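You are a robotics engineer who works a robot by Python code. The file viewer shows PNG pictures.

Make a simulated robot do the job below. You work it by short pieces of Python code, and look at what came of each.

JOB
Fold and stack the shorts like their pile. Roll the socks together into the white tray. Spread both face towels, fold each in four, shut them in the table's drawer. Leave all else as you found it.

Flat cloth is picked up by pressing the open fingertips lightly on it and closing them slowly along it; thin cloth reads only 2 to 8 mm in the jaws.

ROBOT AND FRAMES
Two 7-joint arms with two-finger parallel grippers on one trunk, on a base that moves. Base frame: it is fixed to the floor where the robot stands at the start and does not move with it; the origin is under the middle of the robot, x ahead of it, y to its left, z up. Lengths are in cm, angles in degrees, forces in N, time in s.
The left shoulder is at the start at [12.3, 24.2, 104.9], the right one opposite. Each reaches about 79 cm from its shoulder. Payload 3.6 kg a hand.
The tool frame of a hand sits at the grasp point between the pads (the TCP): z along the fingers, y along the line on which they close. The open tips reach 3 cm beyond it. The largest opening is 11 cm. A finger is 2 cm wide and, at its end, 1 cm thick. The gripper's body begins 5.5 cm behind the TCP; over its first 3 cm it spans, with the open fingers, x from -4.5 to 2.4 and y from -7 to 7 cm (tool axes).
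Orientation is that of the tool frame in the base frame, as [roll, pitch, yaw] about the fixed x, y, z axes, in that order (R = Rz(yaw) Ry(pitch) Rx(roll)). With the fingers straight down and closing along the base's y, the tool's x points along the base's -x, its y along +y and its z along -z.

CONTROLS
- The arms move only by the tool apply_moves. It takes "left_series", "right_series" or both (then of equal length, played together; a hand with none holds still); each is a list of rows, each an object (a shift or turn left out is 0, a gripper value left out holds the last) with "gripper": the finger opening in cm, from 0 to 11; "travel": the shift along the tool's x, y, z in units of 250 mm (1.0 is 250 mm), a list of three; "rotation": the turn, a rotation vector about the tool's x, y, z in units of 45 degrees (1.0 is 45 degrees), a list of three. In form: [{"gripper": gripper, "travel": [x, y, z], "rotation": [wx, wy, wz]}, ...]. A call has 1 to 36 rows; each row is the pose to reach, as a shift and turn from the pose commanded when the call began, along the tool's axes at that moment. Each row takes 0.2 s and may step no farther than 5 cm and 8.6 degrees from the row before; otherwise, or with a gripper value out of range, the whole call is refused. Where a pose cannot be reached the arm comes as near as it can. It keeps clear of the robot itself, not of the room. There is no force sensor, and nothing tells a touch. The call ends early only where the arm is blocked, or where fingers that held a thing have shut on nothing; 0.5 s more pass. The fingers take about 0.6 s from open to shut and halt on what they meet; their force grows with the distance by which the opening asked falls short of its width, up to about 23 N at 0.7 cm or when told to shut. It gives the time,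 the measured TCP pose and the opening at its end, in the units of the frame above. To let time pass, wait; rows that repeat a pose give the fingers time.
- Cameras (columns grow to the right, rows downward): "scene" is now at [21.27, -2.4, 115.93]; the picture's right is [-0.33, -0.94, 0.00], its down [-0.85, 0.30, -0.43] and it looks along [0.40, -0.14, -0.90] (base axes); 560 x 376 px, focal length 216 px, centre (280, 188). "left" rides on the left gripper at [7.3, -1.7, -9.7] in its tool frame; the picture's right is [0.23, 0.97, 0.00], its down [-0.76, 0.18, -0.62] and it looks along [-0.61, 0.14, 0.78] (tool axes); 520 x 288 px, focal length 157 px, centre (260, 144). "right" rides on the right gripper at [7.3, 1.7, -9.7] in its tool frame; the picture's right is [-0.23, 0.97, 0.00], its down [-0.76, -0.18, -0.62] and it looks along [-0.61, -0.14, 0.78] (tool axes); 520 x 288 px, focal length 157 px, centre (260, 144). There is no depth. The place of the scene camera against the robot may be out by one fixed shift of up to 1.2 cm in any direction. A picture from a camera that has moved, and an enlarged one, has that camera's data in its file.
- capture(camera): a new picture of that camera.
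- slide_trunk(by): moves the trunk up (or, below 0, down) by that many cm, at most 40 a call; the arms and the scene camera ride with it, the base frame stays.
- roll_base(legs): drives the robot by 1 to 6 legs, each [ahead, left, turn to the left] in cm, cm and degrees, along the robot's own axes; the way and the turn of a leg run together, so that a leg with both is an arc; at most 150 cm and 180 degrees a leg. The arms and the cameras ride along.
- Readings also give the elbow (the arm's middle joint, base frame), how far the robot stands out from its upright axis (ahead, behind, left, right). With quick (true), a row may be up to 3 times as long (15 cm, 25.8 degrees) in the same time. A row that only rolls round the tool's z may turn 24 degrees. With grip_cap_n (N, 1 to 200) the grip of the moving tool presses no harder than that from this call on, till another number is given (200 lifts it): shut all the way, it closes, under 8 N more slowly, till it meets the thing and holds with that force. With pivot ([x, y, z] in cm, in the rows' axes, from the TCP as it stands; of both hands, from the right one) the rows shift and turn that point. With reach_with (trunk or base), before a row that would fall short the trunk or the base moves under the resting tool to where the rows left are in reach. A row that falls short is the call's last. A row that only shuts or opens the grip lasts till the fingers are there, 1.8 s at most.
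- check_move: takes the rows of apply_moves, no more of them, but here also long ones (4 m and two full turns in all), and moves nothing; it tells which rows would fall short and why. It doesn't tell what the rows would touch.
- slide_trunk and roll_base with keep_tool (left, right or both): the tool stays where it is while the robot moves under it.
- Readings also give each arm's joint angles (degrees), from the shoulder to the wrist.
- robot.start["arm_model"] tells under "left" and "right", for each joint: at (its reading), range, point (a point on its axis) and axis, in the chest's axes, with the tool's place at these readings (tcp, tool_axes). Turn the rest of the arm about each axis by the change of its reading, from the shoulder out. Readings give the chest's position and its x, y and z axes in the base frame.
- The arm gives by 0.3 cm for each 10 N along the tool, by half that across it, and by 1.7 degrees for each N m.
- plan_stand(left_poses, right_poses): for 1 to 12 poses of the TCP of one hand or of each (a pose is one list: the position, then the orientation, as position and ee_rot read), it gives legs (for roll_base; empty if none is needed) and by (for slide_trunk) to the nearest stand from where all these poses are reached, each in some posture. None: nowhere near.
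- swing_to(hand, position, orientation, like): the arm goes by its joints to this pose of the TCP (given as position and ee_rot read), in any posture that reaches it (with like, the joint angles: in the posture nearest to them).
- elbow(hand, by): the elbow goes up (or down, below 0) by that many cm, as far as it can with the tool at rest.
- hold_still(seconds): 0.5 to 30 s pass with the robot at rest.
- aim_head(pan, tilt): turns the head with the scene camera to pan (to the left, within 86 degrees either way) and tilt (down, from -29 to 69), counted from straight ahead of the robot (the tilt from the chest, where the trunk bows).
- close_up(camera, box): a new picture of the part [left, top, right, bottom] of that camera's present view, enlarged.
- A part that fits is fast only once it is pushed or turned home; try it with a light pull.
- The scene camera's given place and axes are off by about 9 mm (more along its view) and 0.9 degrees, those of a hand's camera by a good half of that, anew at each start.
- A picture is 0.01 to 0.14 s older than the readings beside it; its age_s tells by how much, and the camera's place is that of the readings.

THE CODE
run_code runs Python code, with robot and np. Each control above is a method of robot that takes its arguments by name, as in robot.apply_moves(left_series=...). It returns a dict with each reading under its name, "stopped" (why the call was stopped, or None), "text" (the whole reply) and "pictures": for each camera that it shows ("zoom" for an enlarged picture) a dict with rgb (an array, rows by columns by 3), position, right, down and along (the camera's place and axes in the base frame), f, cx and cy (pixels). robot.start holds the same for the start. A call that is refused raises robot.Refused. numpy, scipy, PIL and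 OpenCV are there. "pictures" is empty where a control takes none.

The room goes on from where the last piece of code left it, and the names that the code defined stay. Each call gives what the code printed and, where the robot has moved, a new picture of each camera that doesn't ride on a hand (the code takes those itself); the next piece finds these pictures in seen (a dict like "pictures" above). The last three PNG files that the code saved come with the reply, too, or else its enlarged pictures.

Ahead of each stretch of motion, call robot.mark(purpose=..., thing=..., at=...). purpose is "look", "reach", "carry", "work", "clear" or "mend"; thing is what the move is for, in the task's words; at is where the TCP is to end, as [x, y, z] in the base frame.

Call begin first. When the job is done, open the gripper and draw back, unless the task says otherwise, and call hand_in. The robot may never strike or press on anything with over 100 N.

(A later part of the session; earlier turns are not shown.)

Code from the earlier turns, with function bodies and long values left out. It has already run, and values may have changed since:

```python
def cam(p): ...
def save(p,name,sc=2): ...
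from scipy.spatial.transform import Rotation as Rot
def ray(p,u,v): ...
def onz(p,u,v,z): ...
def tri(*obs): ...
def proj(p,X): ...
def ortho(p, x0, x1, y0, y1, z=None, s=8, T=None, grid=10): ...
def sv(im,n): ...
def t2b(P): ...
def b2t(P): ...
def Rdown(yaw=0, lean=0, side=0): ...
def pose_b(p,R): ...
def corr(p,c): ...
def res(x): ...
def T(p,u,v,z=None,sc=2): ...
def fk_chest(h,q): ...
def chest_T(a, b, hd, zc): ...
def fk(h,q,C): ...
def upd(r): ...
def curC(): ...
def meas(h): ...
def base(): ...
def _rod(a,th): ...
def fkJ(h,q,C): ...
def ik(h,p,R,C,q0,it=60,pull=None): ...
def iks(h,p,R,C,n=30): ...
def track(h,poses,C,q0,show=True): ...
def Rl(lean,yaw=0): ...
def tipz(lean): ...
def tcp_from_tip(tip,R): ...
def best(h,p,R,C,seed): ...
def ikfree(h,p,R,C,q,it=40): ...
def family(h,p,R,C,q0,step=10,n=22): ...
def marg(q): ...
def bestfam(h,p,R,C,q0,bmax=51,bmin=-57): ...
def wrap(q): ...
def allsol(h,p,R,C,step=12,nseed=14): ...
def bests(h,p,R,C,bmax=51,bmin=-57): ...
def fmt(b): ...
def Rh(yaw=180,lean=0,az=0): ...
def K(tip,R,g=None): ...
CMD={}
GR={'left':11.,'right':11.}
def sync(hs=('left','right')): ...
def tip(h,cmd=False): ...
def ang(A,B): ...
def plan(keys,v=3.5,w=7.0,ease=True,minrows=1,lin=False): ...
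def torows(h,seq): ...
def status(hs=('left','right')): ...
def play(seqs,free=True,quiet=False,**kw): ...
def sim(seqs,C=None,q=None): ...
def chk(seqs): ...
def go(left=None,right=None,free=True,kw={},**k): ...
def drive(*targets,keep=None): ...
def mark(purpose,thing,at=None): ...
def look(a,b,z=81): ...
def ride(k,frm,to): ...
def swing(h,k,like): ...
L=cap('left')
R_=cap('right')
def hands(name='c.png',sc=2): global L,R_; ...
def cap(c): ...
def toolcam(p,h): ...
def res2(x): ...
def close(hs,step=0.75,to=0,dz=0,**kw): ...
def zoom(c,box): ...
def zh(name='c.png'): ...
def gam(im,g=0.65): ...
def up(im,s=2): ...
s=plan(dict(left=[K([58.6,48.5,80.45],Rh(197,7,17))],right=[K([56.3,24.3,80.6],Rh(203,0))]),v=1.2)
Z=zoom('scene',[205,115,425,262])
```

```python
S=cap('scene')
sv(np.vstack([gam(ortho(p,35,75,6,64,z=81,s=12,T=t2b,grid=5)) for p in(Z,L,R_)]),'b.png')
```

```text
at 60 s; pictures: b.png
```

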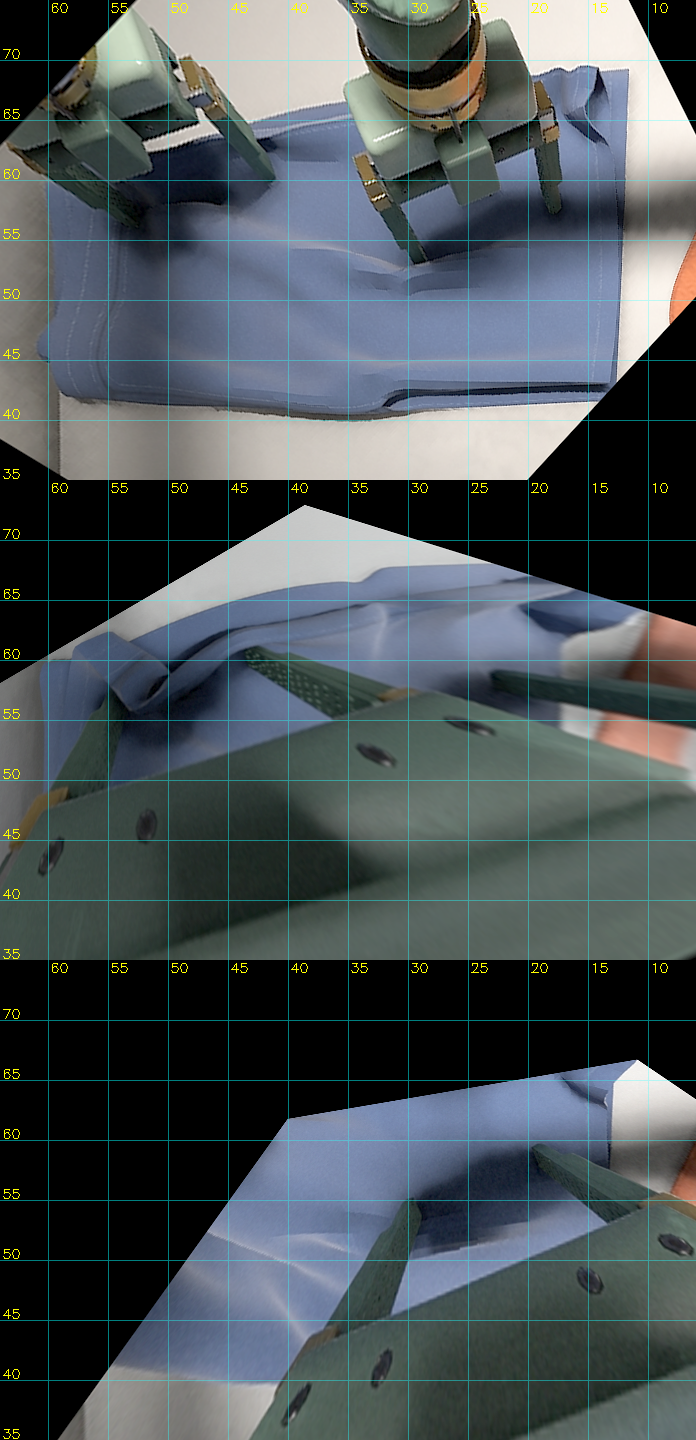

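```python
s=plan(dict(left=[K([58.8,48.5,80.55],Rh(197,8,17)),K([64.5,48.3,80.8],Rh(194,22,14))],right=[K([56.3,24.3,80.4],Rh(203,0)),K([56.3,24.3,80.4],Rh(203,0))]),v=[0.2,1.0],lin=True);chk(s)
play(s,free=False)
hands();Z=zoom('scene',[195,110,435,272]);sv(up(gam(Z['rgb'])),'a.png')
```

```text
every row is in reach
rows 8 t 62.2
  left tip [64.46 48.26 80.76] d [-0.03 -0.05 -0.04] dR0.3 w 10.98 elb [ 29.  41. 108.] q [86, 3, -88, 32, -122, 67, -7]
  right tip [56.37 24.31 80.57] d [0.06 0.   0.17] dR0.2 w 10.98 elb [ 58.  -4. 105.] q [80, 19, -85, 85, 104, -104, -70]
at 62 s; pictures: scene, c.png, a.png
```

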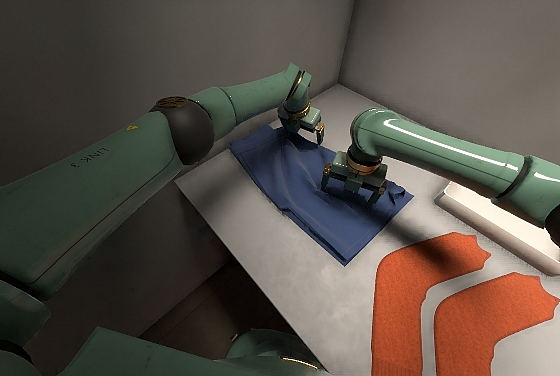

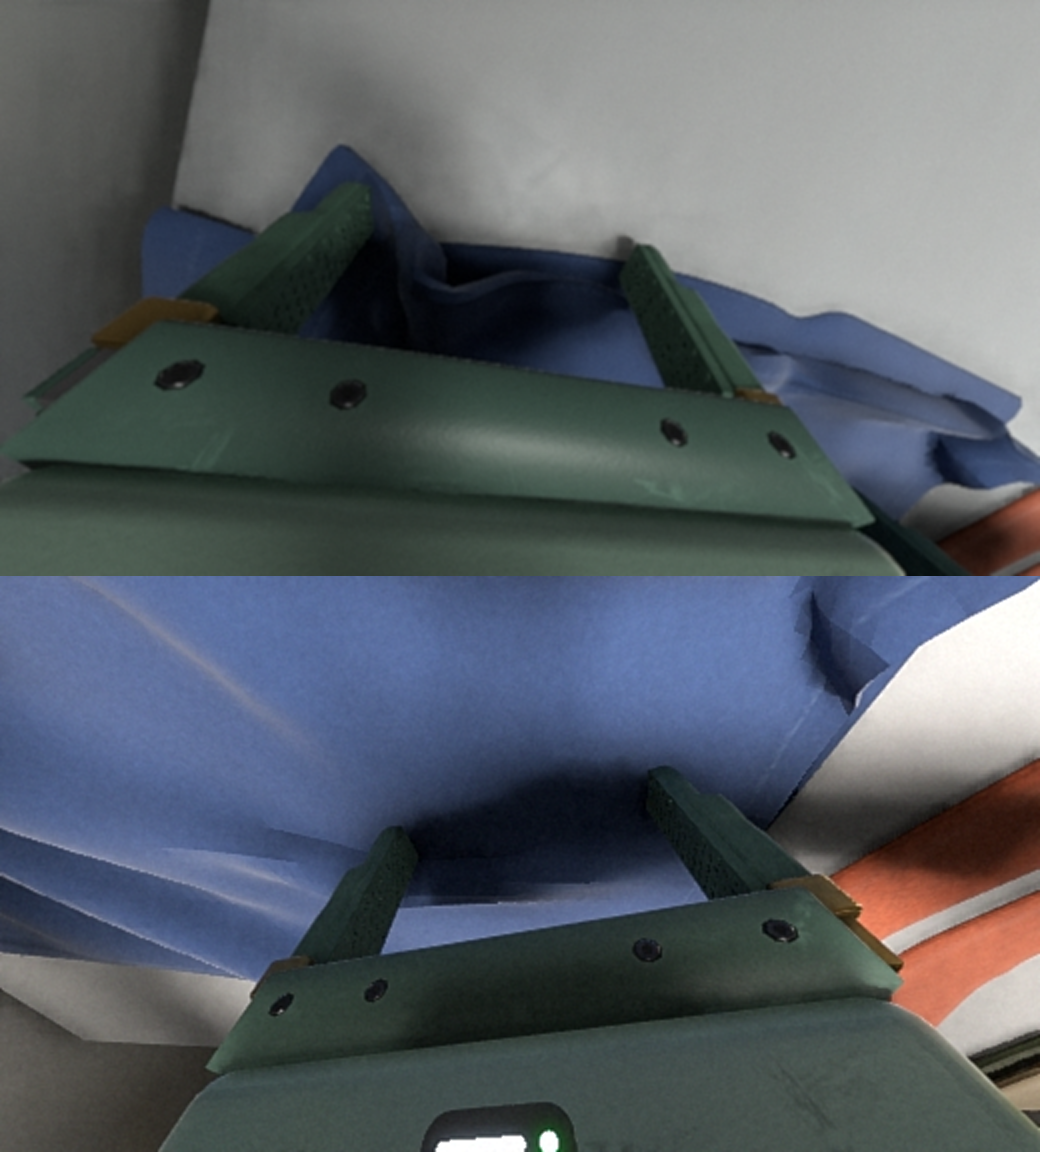

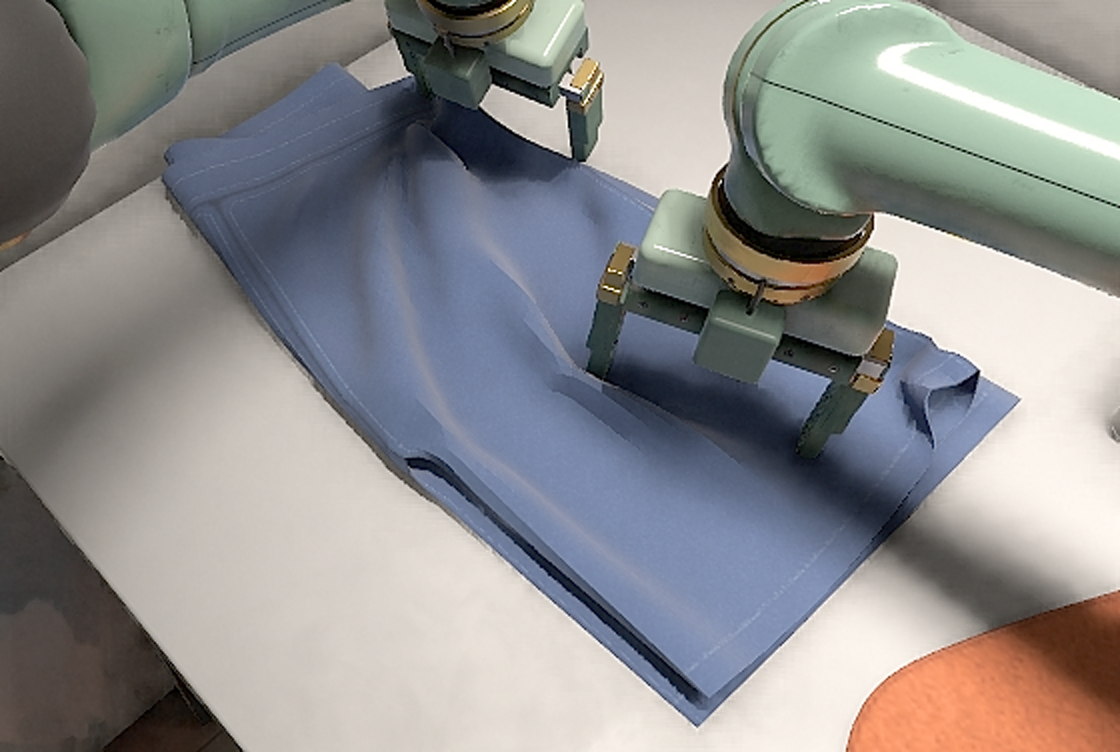

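```python
ZL=zoom('left',[60,55,330,205]);sv(up(gam(ZL['rgb'],0.5)),'c.png')
Z2=zoom('scene',[240,105,340,172]);sv(up(gam(Z2['rgb'],0.5)),'a.png')
sv(np.vstack([gam(ortho(p,35,75,6,64,z=81,s=12,T=t2b,grid=5)) for p in(Z,L)]),'b.png')
```

```text
at 62 s; pictures: c.png, a.png, b.png
```

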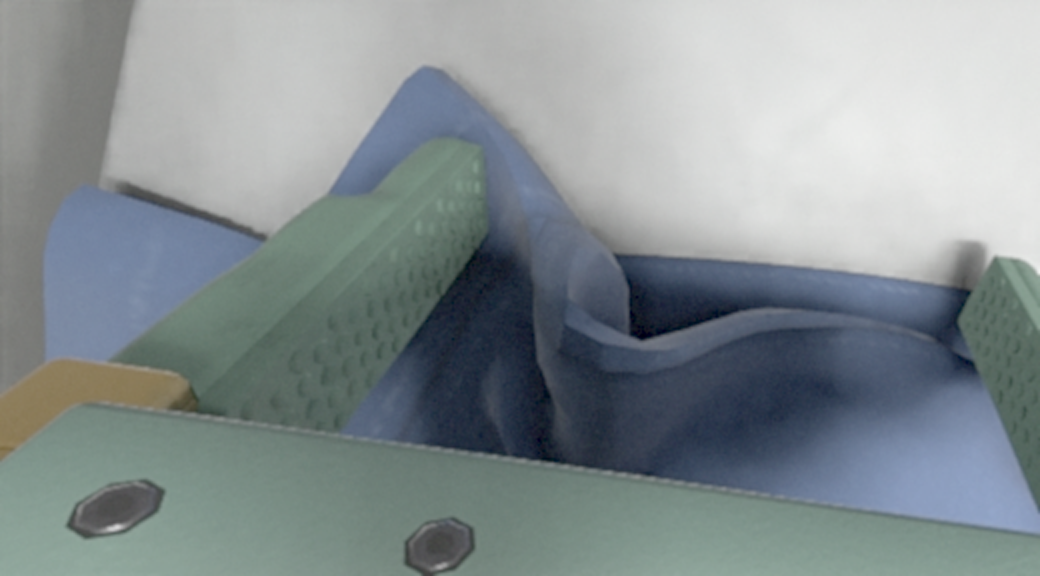

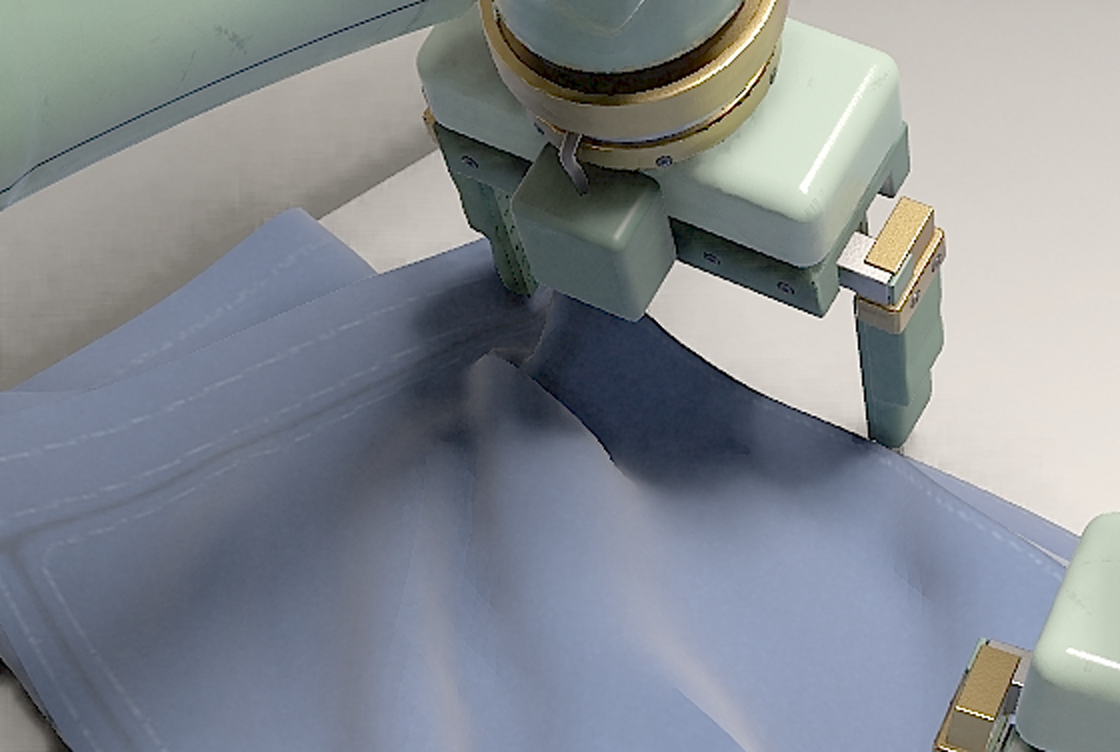

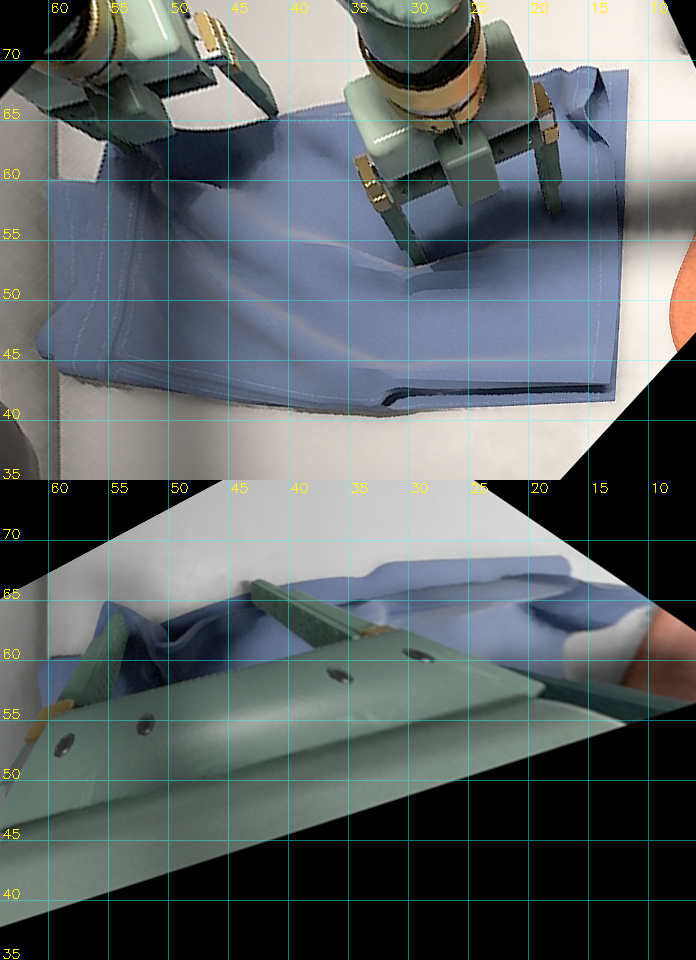

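```python
def finger(h,side,cmd=True):
    p,R=CMD[h] if cmd else meas(h);return p+R@np.array([0,side*(GR[h]/2+0.5),3])
def Kf(ft,R,side,g): return (np.array(ft,float)-R@np.array([0,side*(g/2+0.5),3]),R,g)
print(finger('left',-1),finger('left',1))
Rt=Rot.from_rotvec(np.radians(6)*np.array([-np.cos(np.radians(14)),-np.sin(np.radians(14)),0])).as_matrix()@Rh(194,22,14)
k1=Kf([63.1,54.2,80.15],Rt,-1,11);print('other finger',k1[0]+Rt@np.array([0,6,3]))
k2=Kf([61.2,58.0,80.2],Rt,-1,11)
c=k2[0]+Rt@np.array([[x,-7,z] for x in(-4.5,2.4) for z in(-5.5,-8.5)]).T.T.T.T[0] if False else [k2[0]+Rt@np.array([x,-7,z]) for x in(-4.5,2.4) for z in(-5.5,-8.5)]
print(np.array(c))
```

```text
[63.05 54.12 80.8 ] [65.95 42.48 80.8 ]
other finger [65.99 42.62 81.4 ]
[[53.66 57.81 86.26]
 [52.5  57.82 89.02]
 [59.81 59.62 88.83]
 [58.65 59.63 91.59]]
at 62 s; pictures: none, as the robot has not moved
```

```python
mark('mend','shorts',k2[0])
s=plan(dict(left=[k1,k2]),v=[0.5,0.8],w=3,lin=True);chk(s);play(s,free=False)
hands();Z=zoom('scene',[195,110,435,272]);sv(up(gam(Z['rgb'])),'a.png')
```

```text
every row is in reach
rows 9 t 64.4
  left tip [62.67 52.13 80.95] d [ 0.04 -0.09  0.13] dR0.2 w 10.91 elb [ 27.  43. 107.] q [85, 6, -83, 27, -114, 67, -19]
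at 64 s; pictures: scene, c.png, a.png
```

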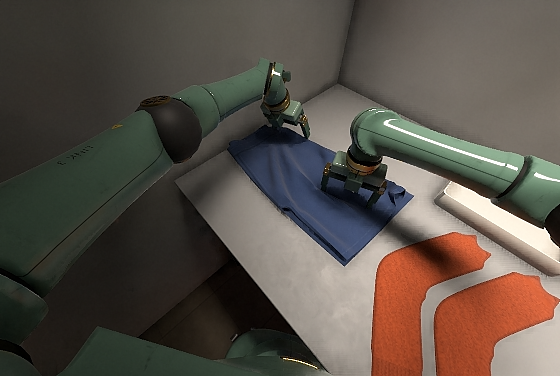

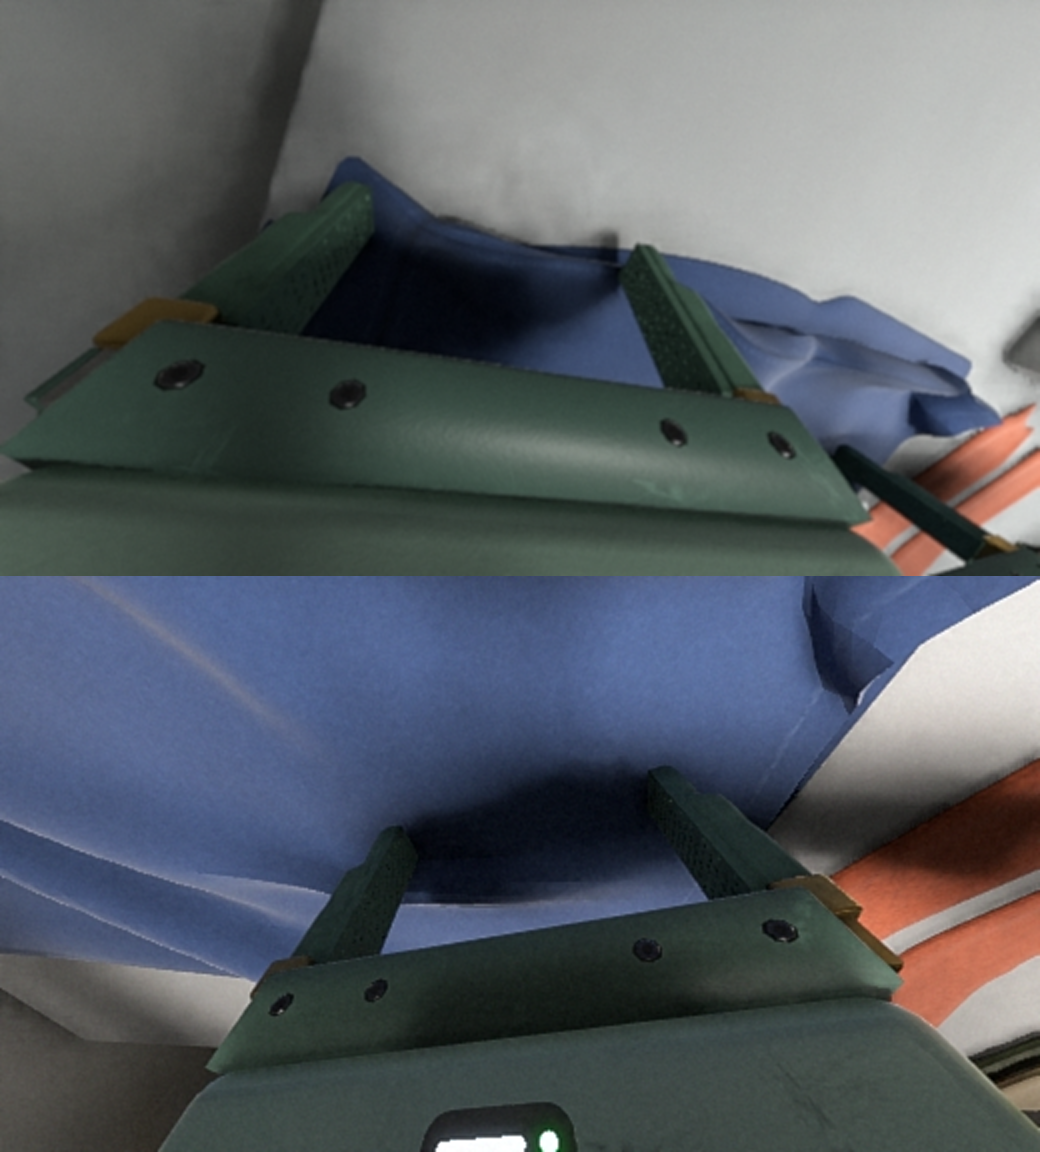

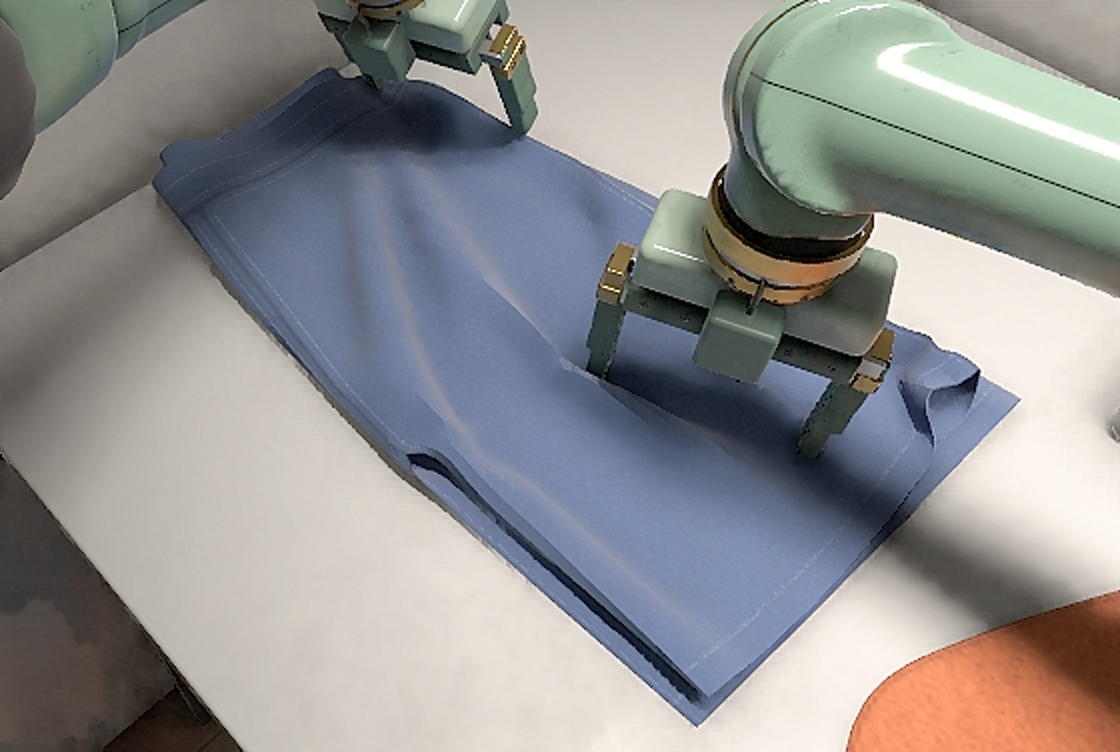

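```python
mark('mend','shorts',[46,25,84])
s=plan(dict(left=[K([61,50,85],Rh(194,18,14)),K([52,40,87],Rh(188,12)),K([45.5,26,83.5],Rh(182,12))],right=[K([56.5,24.3,84],Rh(200,0)),K([60,23,86],Rh(195,0)),K([62,22.5,86],Rh(190,0))]),v=[2,3.5,3.5]);sim(s)
play(s)
hands();Z=zoom('scene',[195,110,435,272]);sv(up(gam(Z['rgb'])),'a.png')
sv(np.vstack([gam(ortho(p,35,75,6,64,z=81,s=12,T=t2b,grid=5)) for p in(Z,R_)]),'b.png')
```

```text
left 0 [61. 52. 84.] [  86.    7.  -83.   29. -115.   68.  -18.] err0.0 elb [ 27.  43. 108.]
   left 2 [60. 50. 87.] [  90.   12.  -89.   44. -121.   75.   -8.] err0.0 elb [ 26.  45. 110.]
   left 4 [57. 47. 89.] [  92.   18.  -92.   63. -123.   81.    0.] err0.0 elb [ 24.  48. 111.]
   left 6 [52. 41. 90.] [  94.   25.  -93.   84. -126.   86.   10.] err0.0 elb [ 21.  50. 112.]
   left 8 [49. 36. 90.] [  94.   26.  -95.   98. -130.   88.   19.] err0.0 elb [ 20.  51. 112.]
   left 10 [46. 30. 88.] [  92.   23.  -97.  107. -136.   89.   29.] err0.0 elb [ 22.  50. 111.]
   left 12 [45. 26. 86.] [  90.   19.  -99.  110. -140.   90.   34.] err0.0 elb [ 23.  48. 110.]
   left max elbow b 51 min 43, minz 108 maxerr 0.0 minmarg 24
   right 0 [56. 24. 84.] [  81.   19.  -85.   85.  105. -105.  -70.] err0.0 elb [ 59.  -4. 106.]
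   right 2 [56. 24. 87.] [  84.   20.  -85.   86.  109. -107.  -66.] err0.0 elb [ 59.  -5. 107.]
   right 4 [58. 24. 88.] [  86.   21.  -85.   86.  112. -108.  -64.] err0.0 elb [ 59.  -5. 108.]
   right 6 [60. 23. 89.] [  87.   23.  -84.   85.  113. -109.  -64.] err0.0 elb [ 60.  -6. 109.]
   right 8 [61. 23. 89.] [  87.   24.  -84.   83.  113. -109.  -64.] err0.0 elb [ 60.  -6. 109.]
   right 10 [62. 23. 89.] [  87.   24.  -84.   82.  113. -109.  -64.] err0.0 elb [ 60.  -6. 109.]
   right 12 [62. 22. 89.] [  87.   24.  -84.   82.  113. -108.  -63.] err0.0 elb [ 60.  -6. 109.]
   right max elbow b -4 min -6, minz 106 maxerr 0.0 minmarg 42
rows 13 t 67.5
  left tip [45.51 25.94 83.41] d [ 0.02 -0.06 -0.08] dR0.1 w 10.98 elb [ 23.  48. 109.] q [89, 19, -98, 110, -141, 92, 34]
  right tip [62.03 22.49 86.01] d [0.02 0.01 0.01] dR0.3 w 11.02 elb [ 60.  -6. 109.] q [87, 24, -84, 82, 113, -109, -63]
at 67 s; pictures: scene, c.png, a.png, b.png
```

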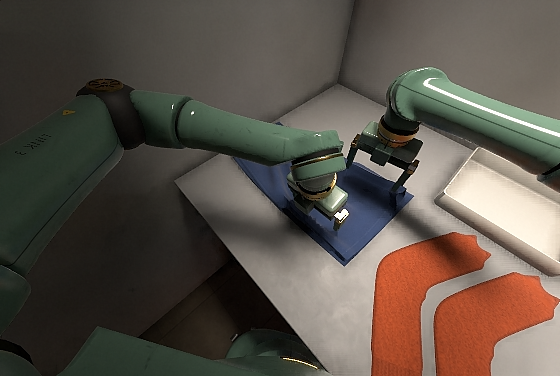

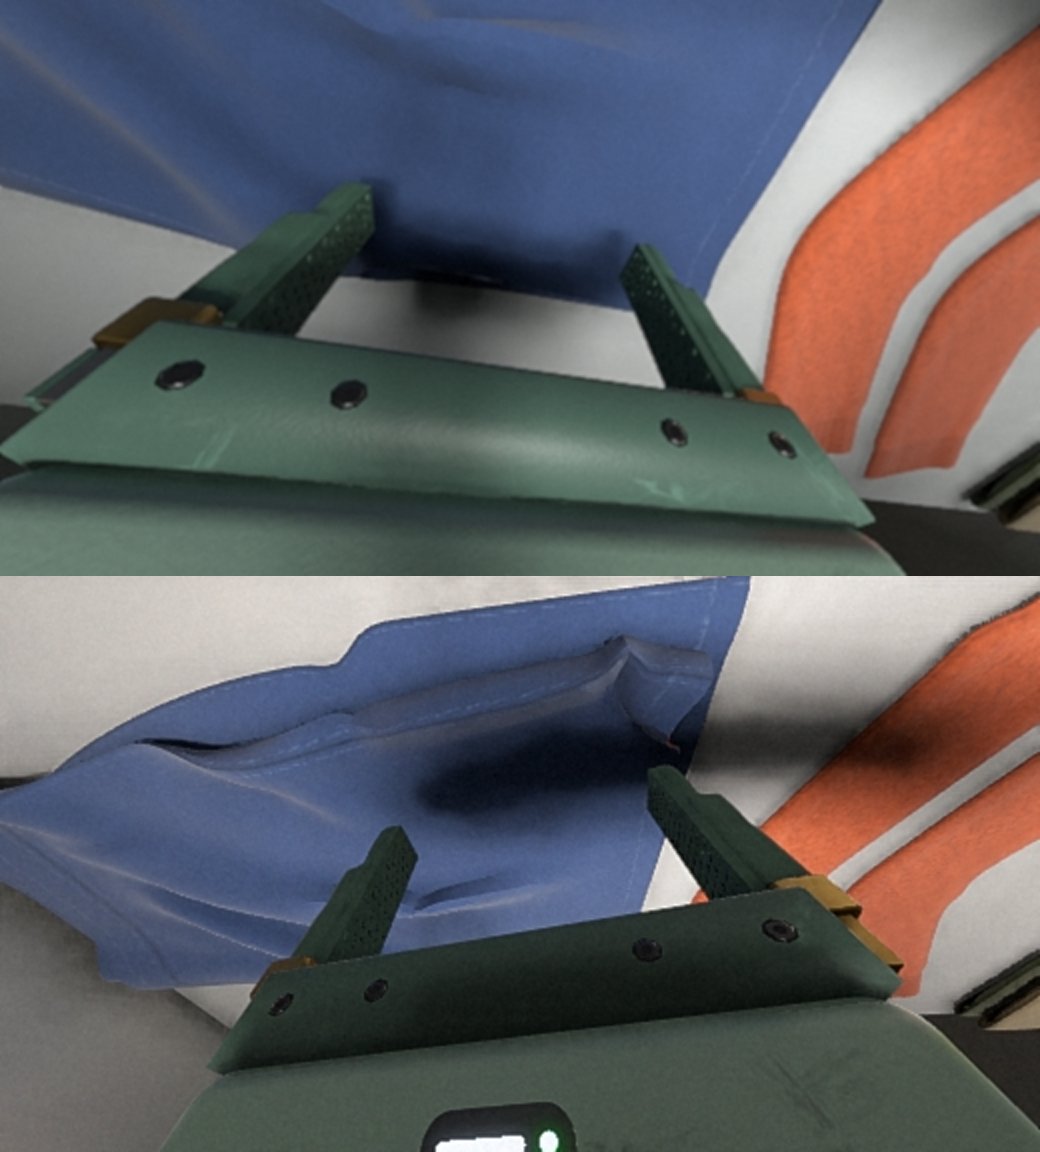

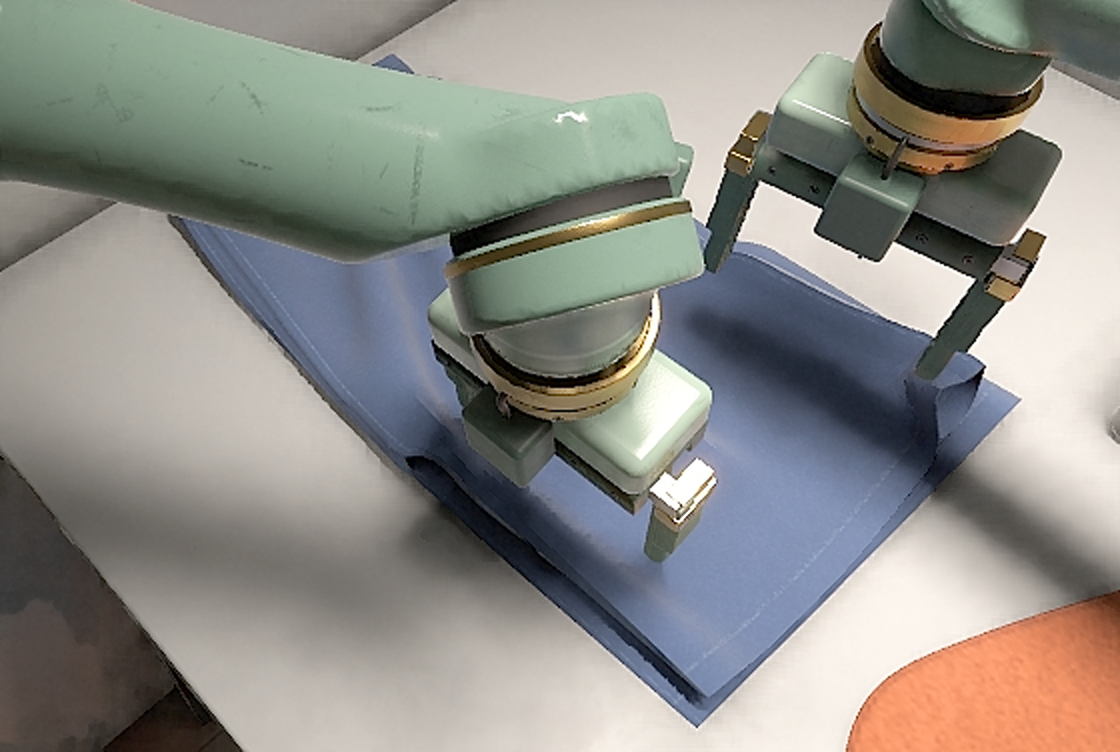

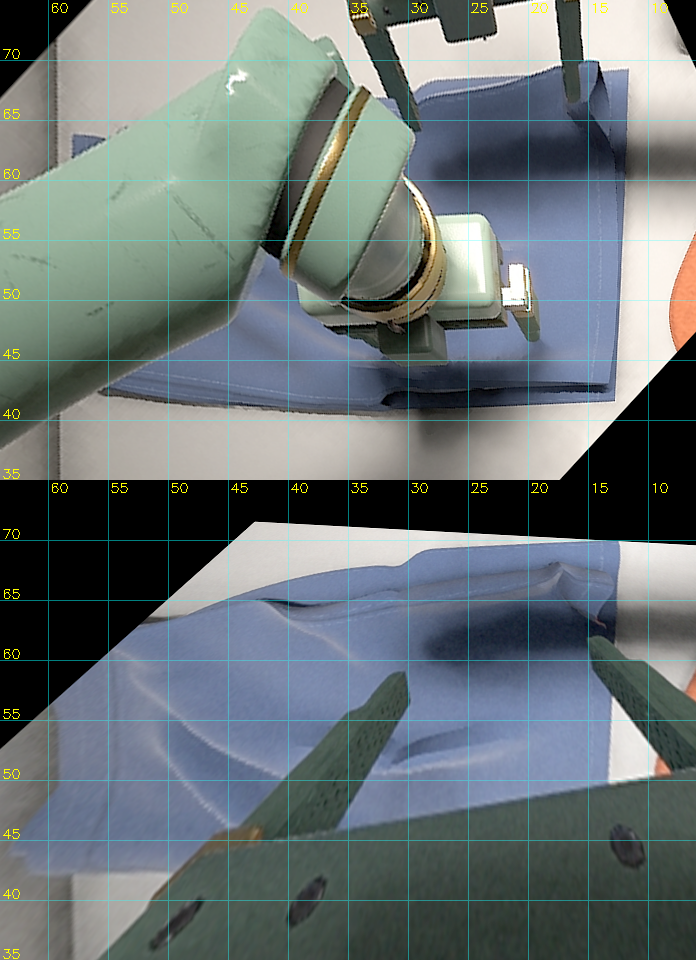

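```python
mark('mend','shorts',[73,21.5,84])
go(left=[K([45.8,25,81.5],Rh(182,12)),K([45.8,25,80.3],Rh(182,12))],right=[K([60.5,21.3,82.5],Rh(183,0)),K([60.5,21.3,81.05],Rh(183,0))],v=[2,0.8],free=False)
s=plan(dict(right=[K([72.5,21.3,80.95],Rh(183,0))]),v=1.5);chk(s);play(s,free=False)
hands();Z=zoom('scene',[195,110,435,272]);sv(up(gam(Z['rgb'])),'a.png')
```

```text
rows 6 t 69.1
  left tip [45.83 25.01 80.38] d [0.04 0.01 0.09] dR0.2 w 10.98 elb [ 24.  47. 107.] q [86, 17, -100, 107, -144, 89, 35]
  right tip [60.5  21.32 81.02] d [ 0.01  0.01 -0.03] dR0.5 w 11.02 elb [ 60.  -8. 106.] q [82, 26, -85, 85, 106, -102, -57]
every row is in reach
rows 10 t 71.4
  right tip [72.52 21.3  80.93] d [ 0.03 -0.01 -0.02] dR0.4 w 11.02 elb [ 59.  -4. 107.] q [83, 19, -79, 52, 105, -101, -84]
at 72 s; pictures: scene, c.png, a.png
```

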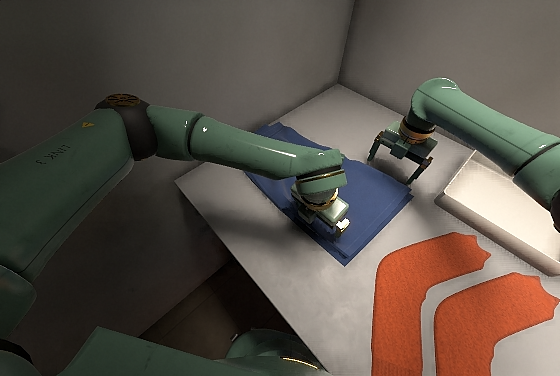

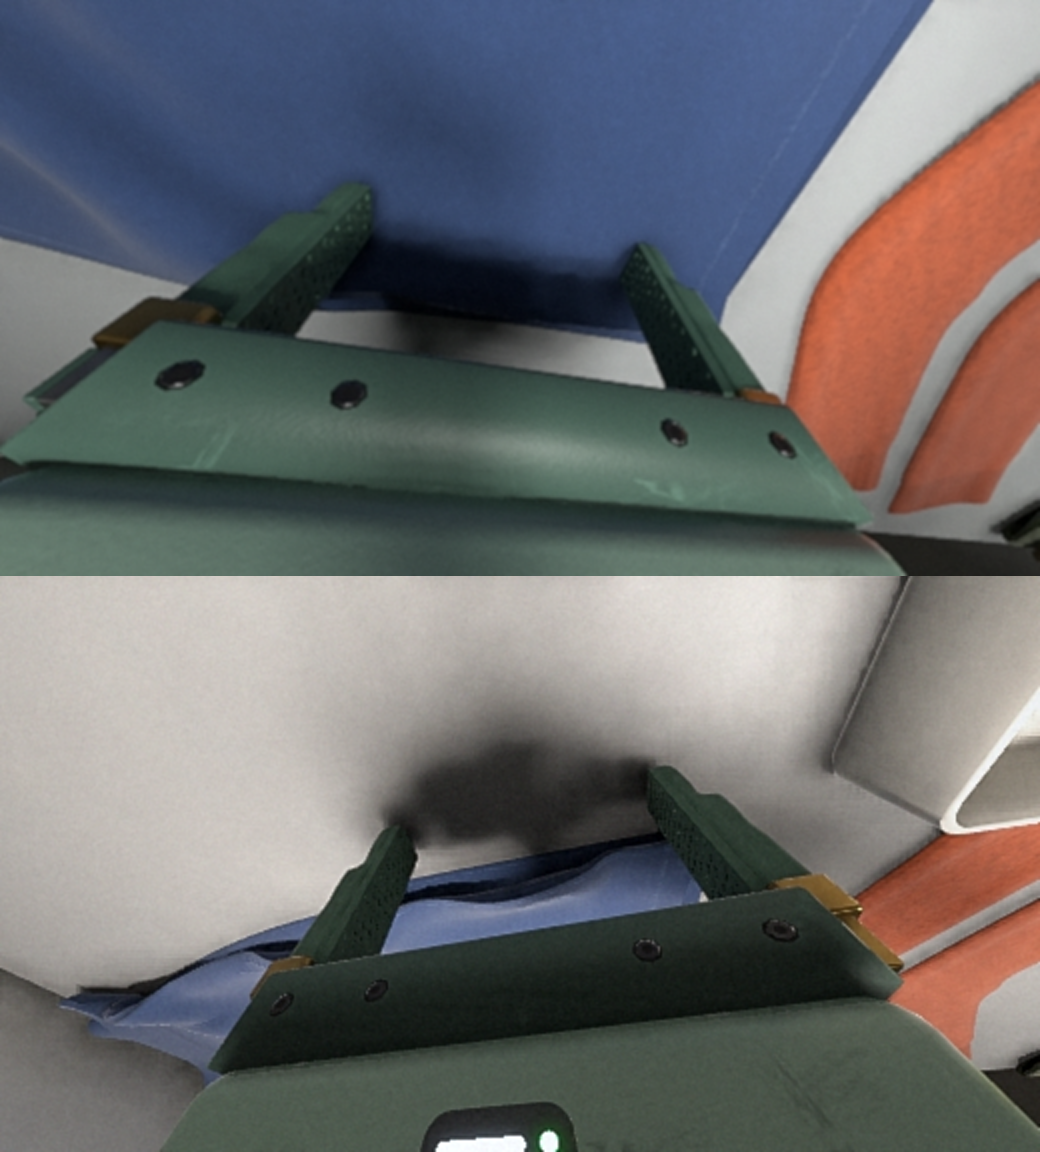

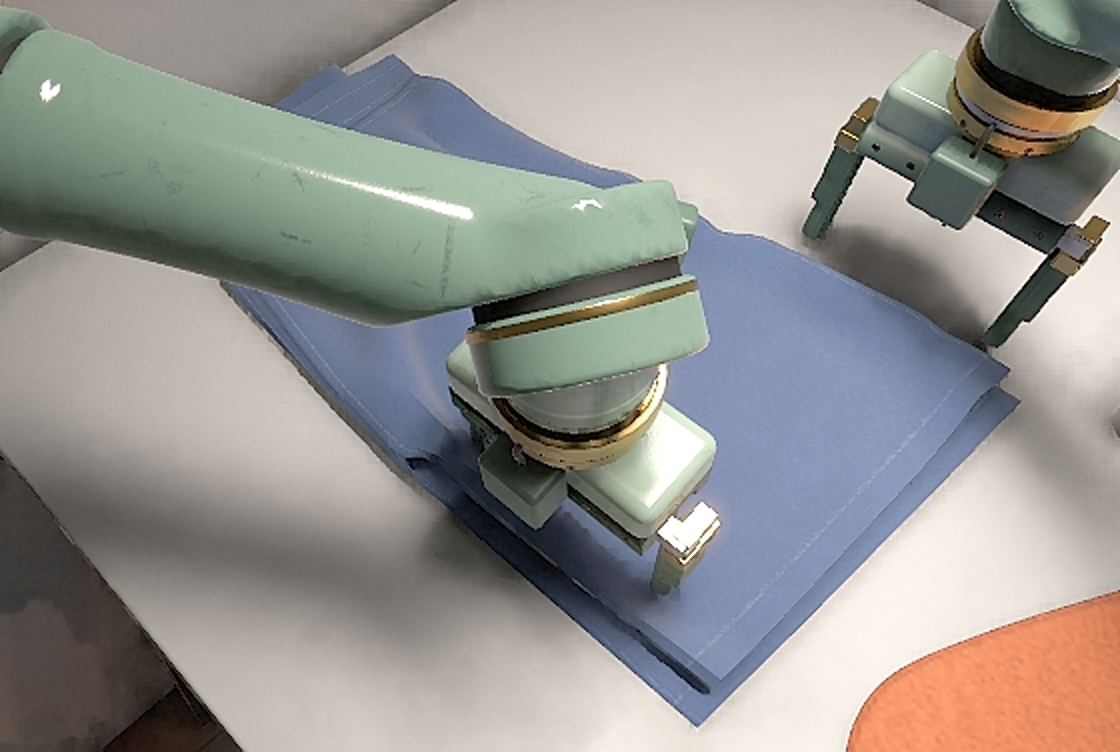

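```python
mark('reach','shorts',[44,35.5,83.3])
s=plan(dict(left=[K([45.5,25.5,83.5],Rh(182,8),10),K([44,33.5,84],Rh(180,3),8.5),K([43.8,35.7,81.5],Rh(180,2),8)],right=[K([71.5,22.5,84],Rh(183,3),10),K([64.8,33.5,84.5],Rh(180,14),8.5),K([63.5,35.7,82],Rh(180,15),8)]),v=[2.5,3.5,2]);sim(s);chk(s)
play(s)
hands();Z=zoom('scene',[195,110,435,272]);sv(up(gam(Z['rgb'])),'a.png')
sv(np.vstack([gam(ortho(p,35,75,6,64,z=81,s=12,T=t2b,grid=5)) for p in(Z,L,R_)]),'b.png')
```

```text
left 0 [45. 25. 84.] [  87.   17.  -99.  107. -142.   90.   34.] err0.0 elb [ 24.  47. 108.]
   left 1 [45. 25. 86.] [  90.   17.  -98.  107. -138.   93.   32.] err0.0 elb [ 24.  47. 109.]
   left 2 [45. 26. 87.] [  91.   18.  -98.  106. -136.   94.   29.] err0.0 elb [ 24.  48. 110.]
   left 4 [44. 31. 87.] [  92.   24.  -98.  105. -131.   93.   21.] err0.0 elb [ 21.  50. 111.]
   left 5 [44. 33. 87.] [  93.   26.  -98.  104. -129.   93.   17.] err0.0 elb [ 20.  51. 111.]
   left 6 [44. 34. 87.] [  93.   27.  -99.  102. -129.   93.   14.] err0.0 elb [ 20.  51. 111.]
   left 8 [44. 36. 84.] [  91.   28. -100.  100. -129.   91.   12.] err0.0 elb [ 19.  51. 110.]
   left max elbow b 51 min 47, minz 108 maxerr 0.0 minmarg 22
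   right 0 [72. 21. 85.] [  84.   19.  -79.   54.  105. -102.  -82.] err0.0 elb [ 59.  -4. 107.]
   right 1 [72. 22. 87.] [  85.   20.  -80.   58.  106. -104.  -78.] err0.0 elb [ 59.  -4. 108.]
   right 2 [70. 24. 87.] [  86.   18.  -81.   60.  104. -104.  -74.] err0.0 elb [ 59.  -3. 108.]
   right 4 [66. 30. 87.] [  87.    7.  -84.   55.   98. -102.  -66.] err0.0 elb [ 56.   2. 109.]
   right 5 [64. 33. 87.] [  88.    1.  -85.   50.   96. -101.  -63.] err0.0 elb [ 54.   5. 109.]
   right 6 [63. 35. 87.] [  87.   -3.  -86.   46.   94. -100.  -64.] err0.0 elb [ 53.   6. 109.]
   right 8 [63. 36. 85.] [ 86.  -7. -87.  39.  91. -96. -67.] err0.0 elb [ 51.   8. 108.]
   right max elbow b 8 min -4, minz 107 maxerr 0.0 minmarg 16
every row is in reach
rows 9 t 74.2
  left tip [43.77 35.73 81.55] d [-0.03  0.03  0.05] dR0.1 w 7.99 elb [ 19.  51. 110.] q [91, 28, -100, 100, -129, 91, 12]
  right tip [63.5  35.72 81.98] d [ 0.01  0.01 -0.02] dR0.4 w 7.99 elb [ 51.   8. 108.] q [86, -7, -87, 40, 92, -96, -66]
at 74 s; pictures: scene, c.png, a.png, b.png
```

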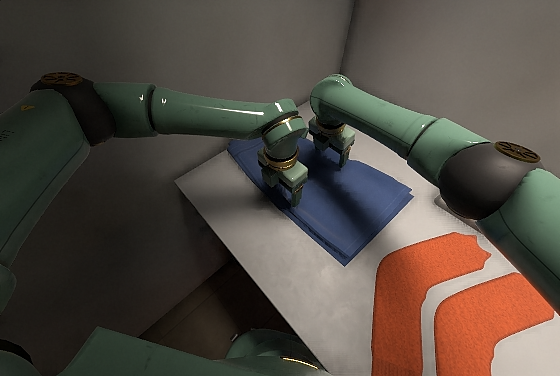

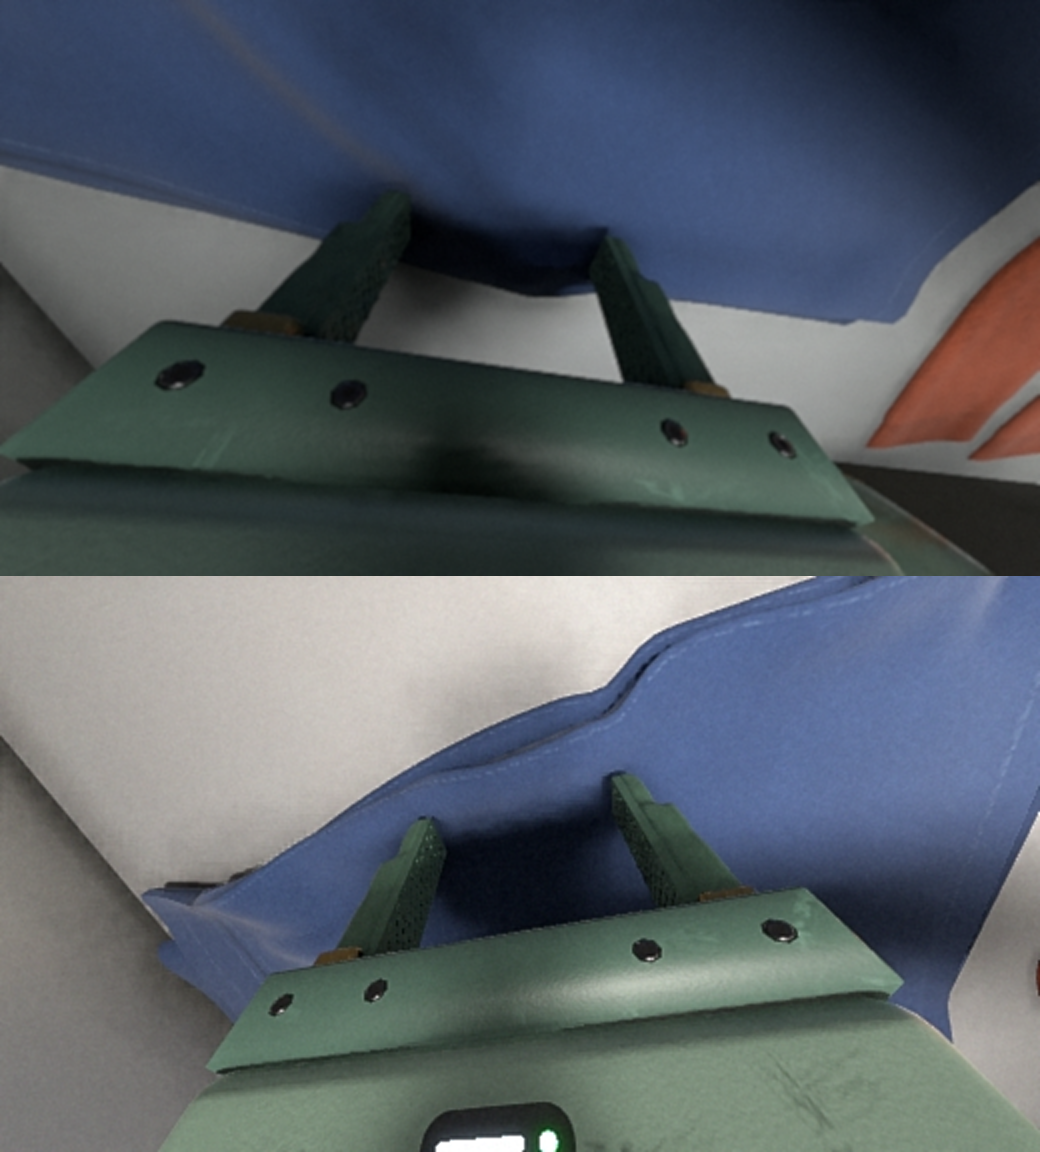

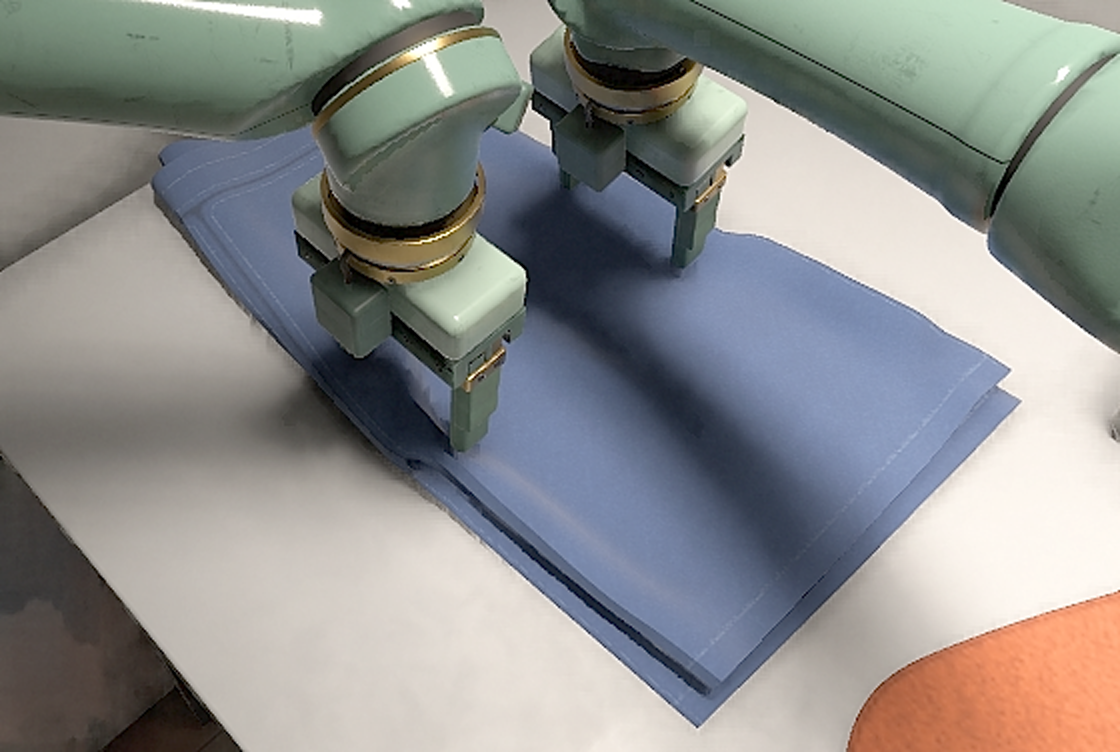

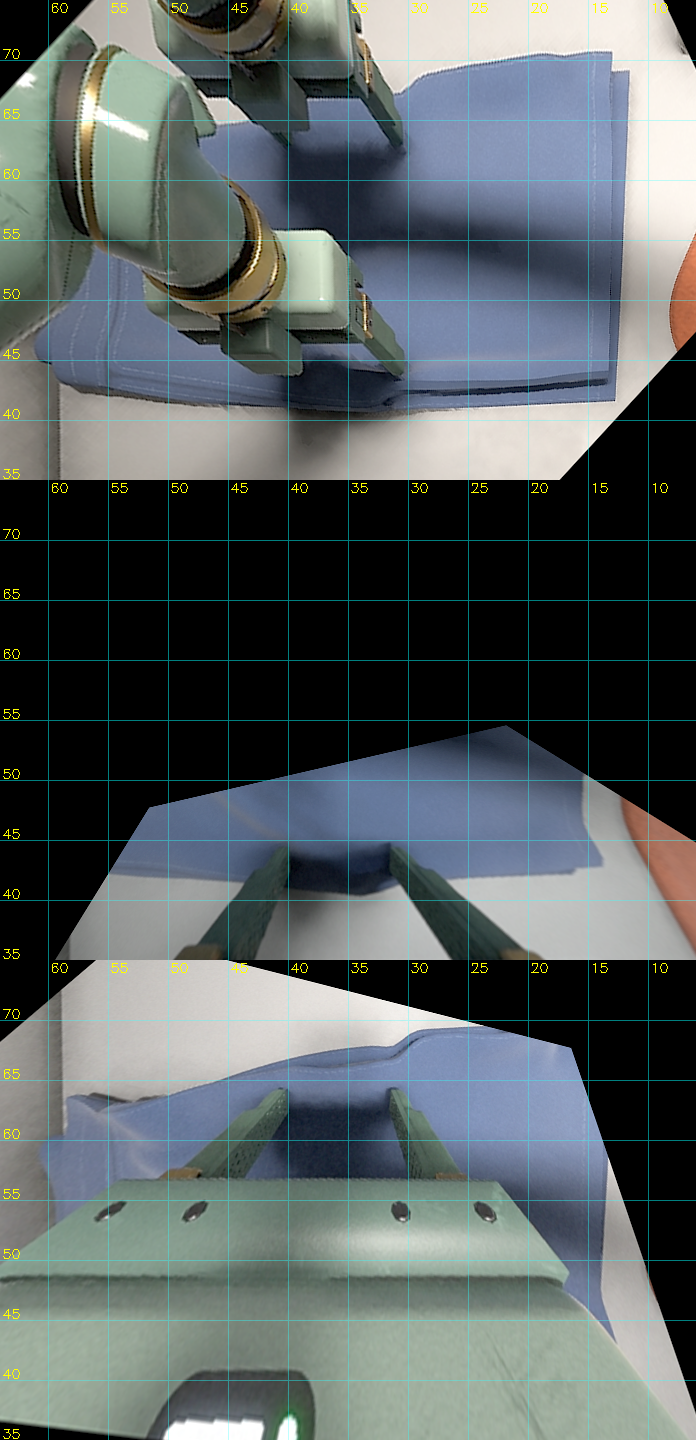

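```python
go(left=[K([43.8,36,80.0],Rh(180,2))],right=[K([63.5,36,80.5],Rh(180,15))],v=0.6,free=False,ease=False)
```

```text
rows 3 t 75.2
  left tip [43.82 35.98 80.15] d [ 0.02 -0.02  0.15] dR0.1 w 7.99 elb [ 19.  51. 109.] q [89, 28, -100, 98, -130, 90, 12]
  right tip [63.54 35.97 80.87] d [ 0.02 -0.02  0.36] dR0.4 w 7.99 elb [ 50.   9. 108.] q [85, -10, -87, 34, 90, -94, -70]
at 75 s; pictures: scene
```

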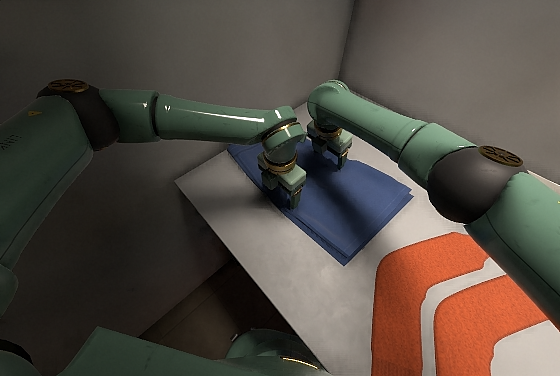

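```python
def close(hs,step=0.6,to=0,dz={},hold=1,**kw):
    n=int(np.ceil(max(GR[h]-to for h in hs)/step))
    seqs={h:[(CMD[h][0]+np.array([0,0,dz.get(h,0)*(i+1)/n]),CMD[h][1],GR[h]+(to-GR[h])*(i+1)/n) for i in range(n)] for h in hs}
    for h in hs: seqs[h]+= [seqs[h][-1]]*hold
    return play(seqs,free=False,**kw)
close(['left','right'],step=0.8,dz=dict(left=-0.05,right=0.12))
hands();Z=zoom('scene',[195,110,435,272]);sv(up(gam(Z['rgb'])),'a.png')
```

```text
rows 11 t 80.0
  left tip [43.87 36.01 80.13] d [0.06 0.02 0.18] dR0.3 w 0.78 elb [ 19.  51. 109.] q [89, 28, -100, 99, -130, 89, 12]
  right tip [63.49 36.01 80.9 ] d [-0.03 -0.    0.27] dR0.4 w 1.16 elb [ 50.   8. 107.] q [85, -9, -87, 36, 90, -94, -69]
at 80 s; pictures: scene, c.png, a.png
```

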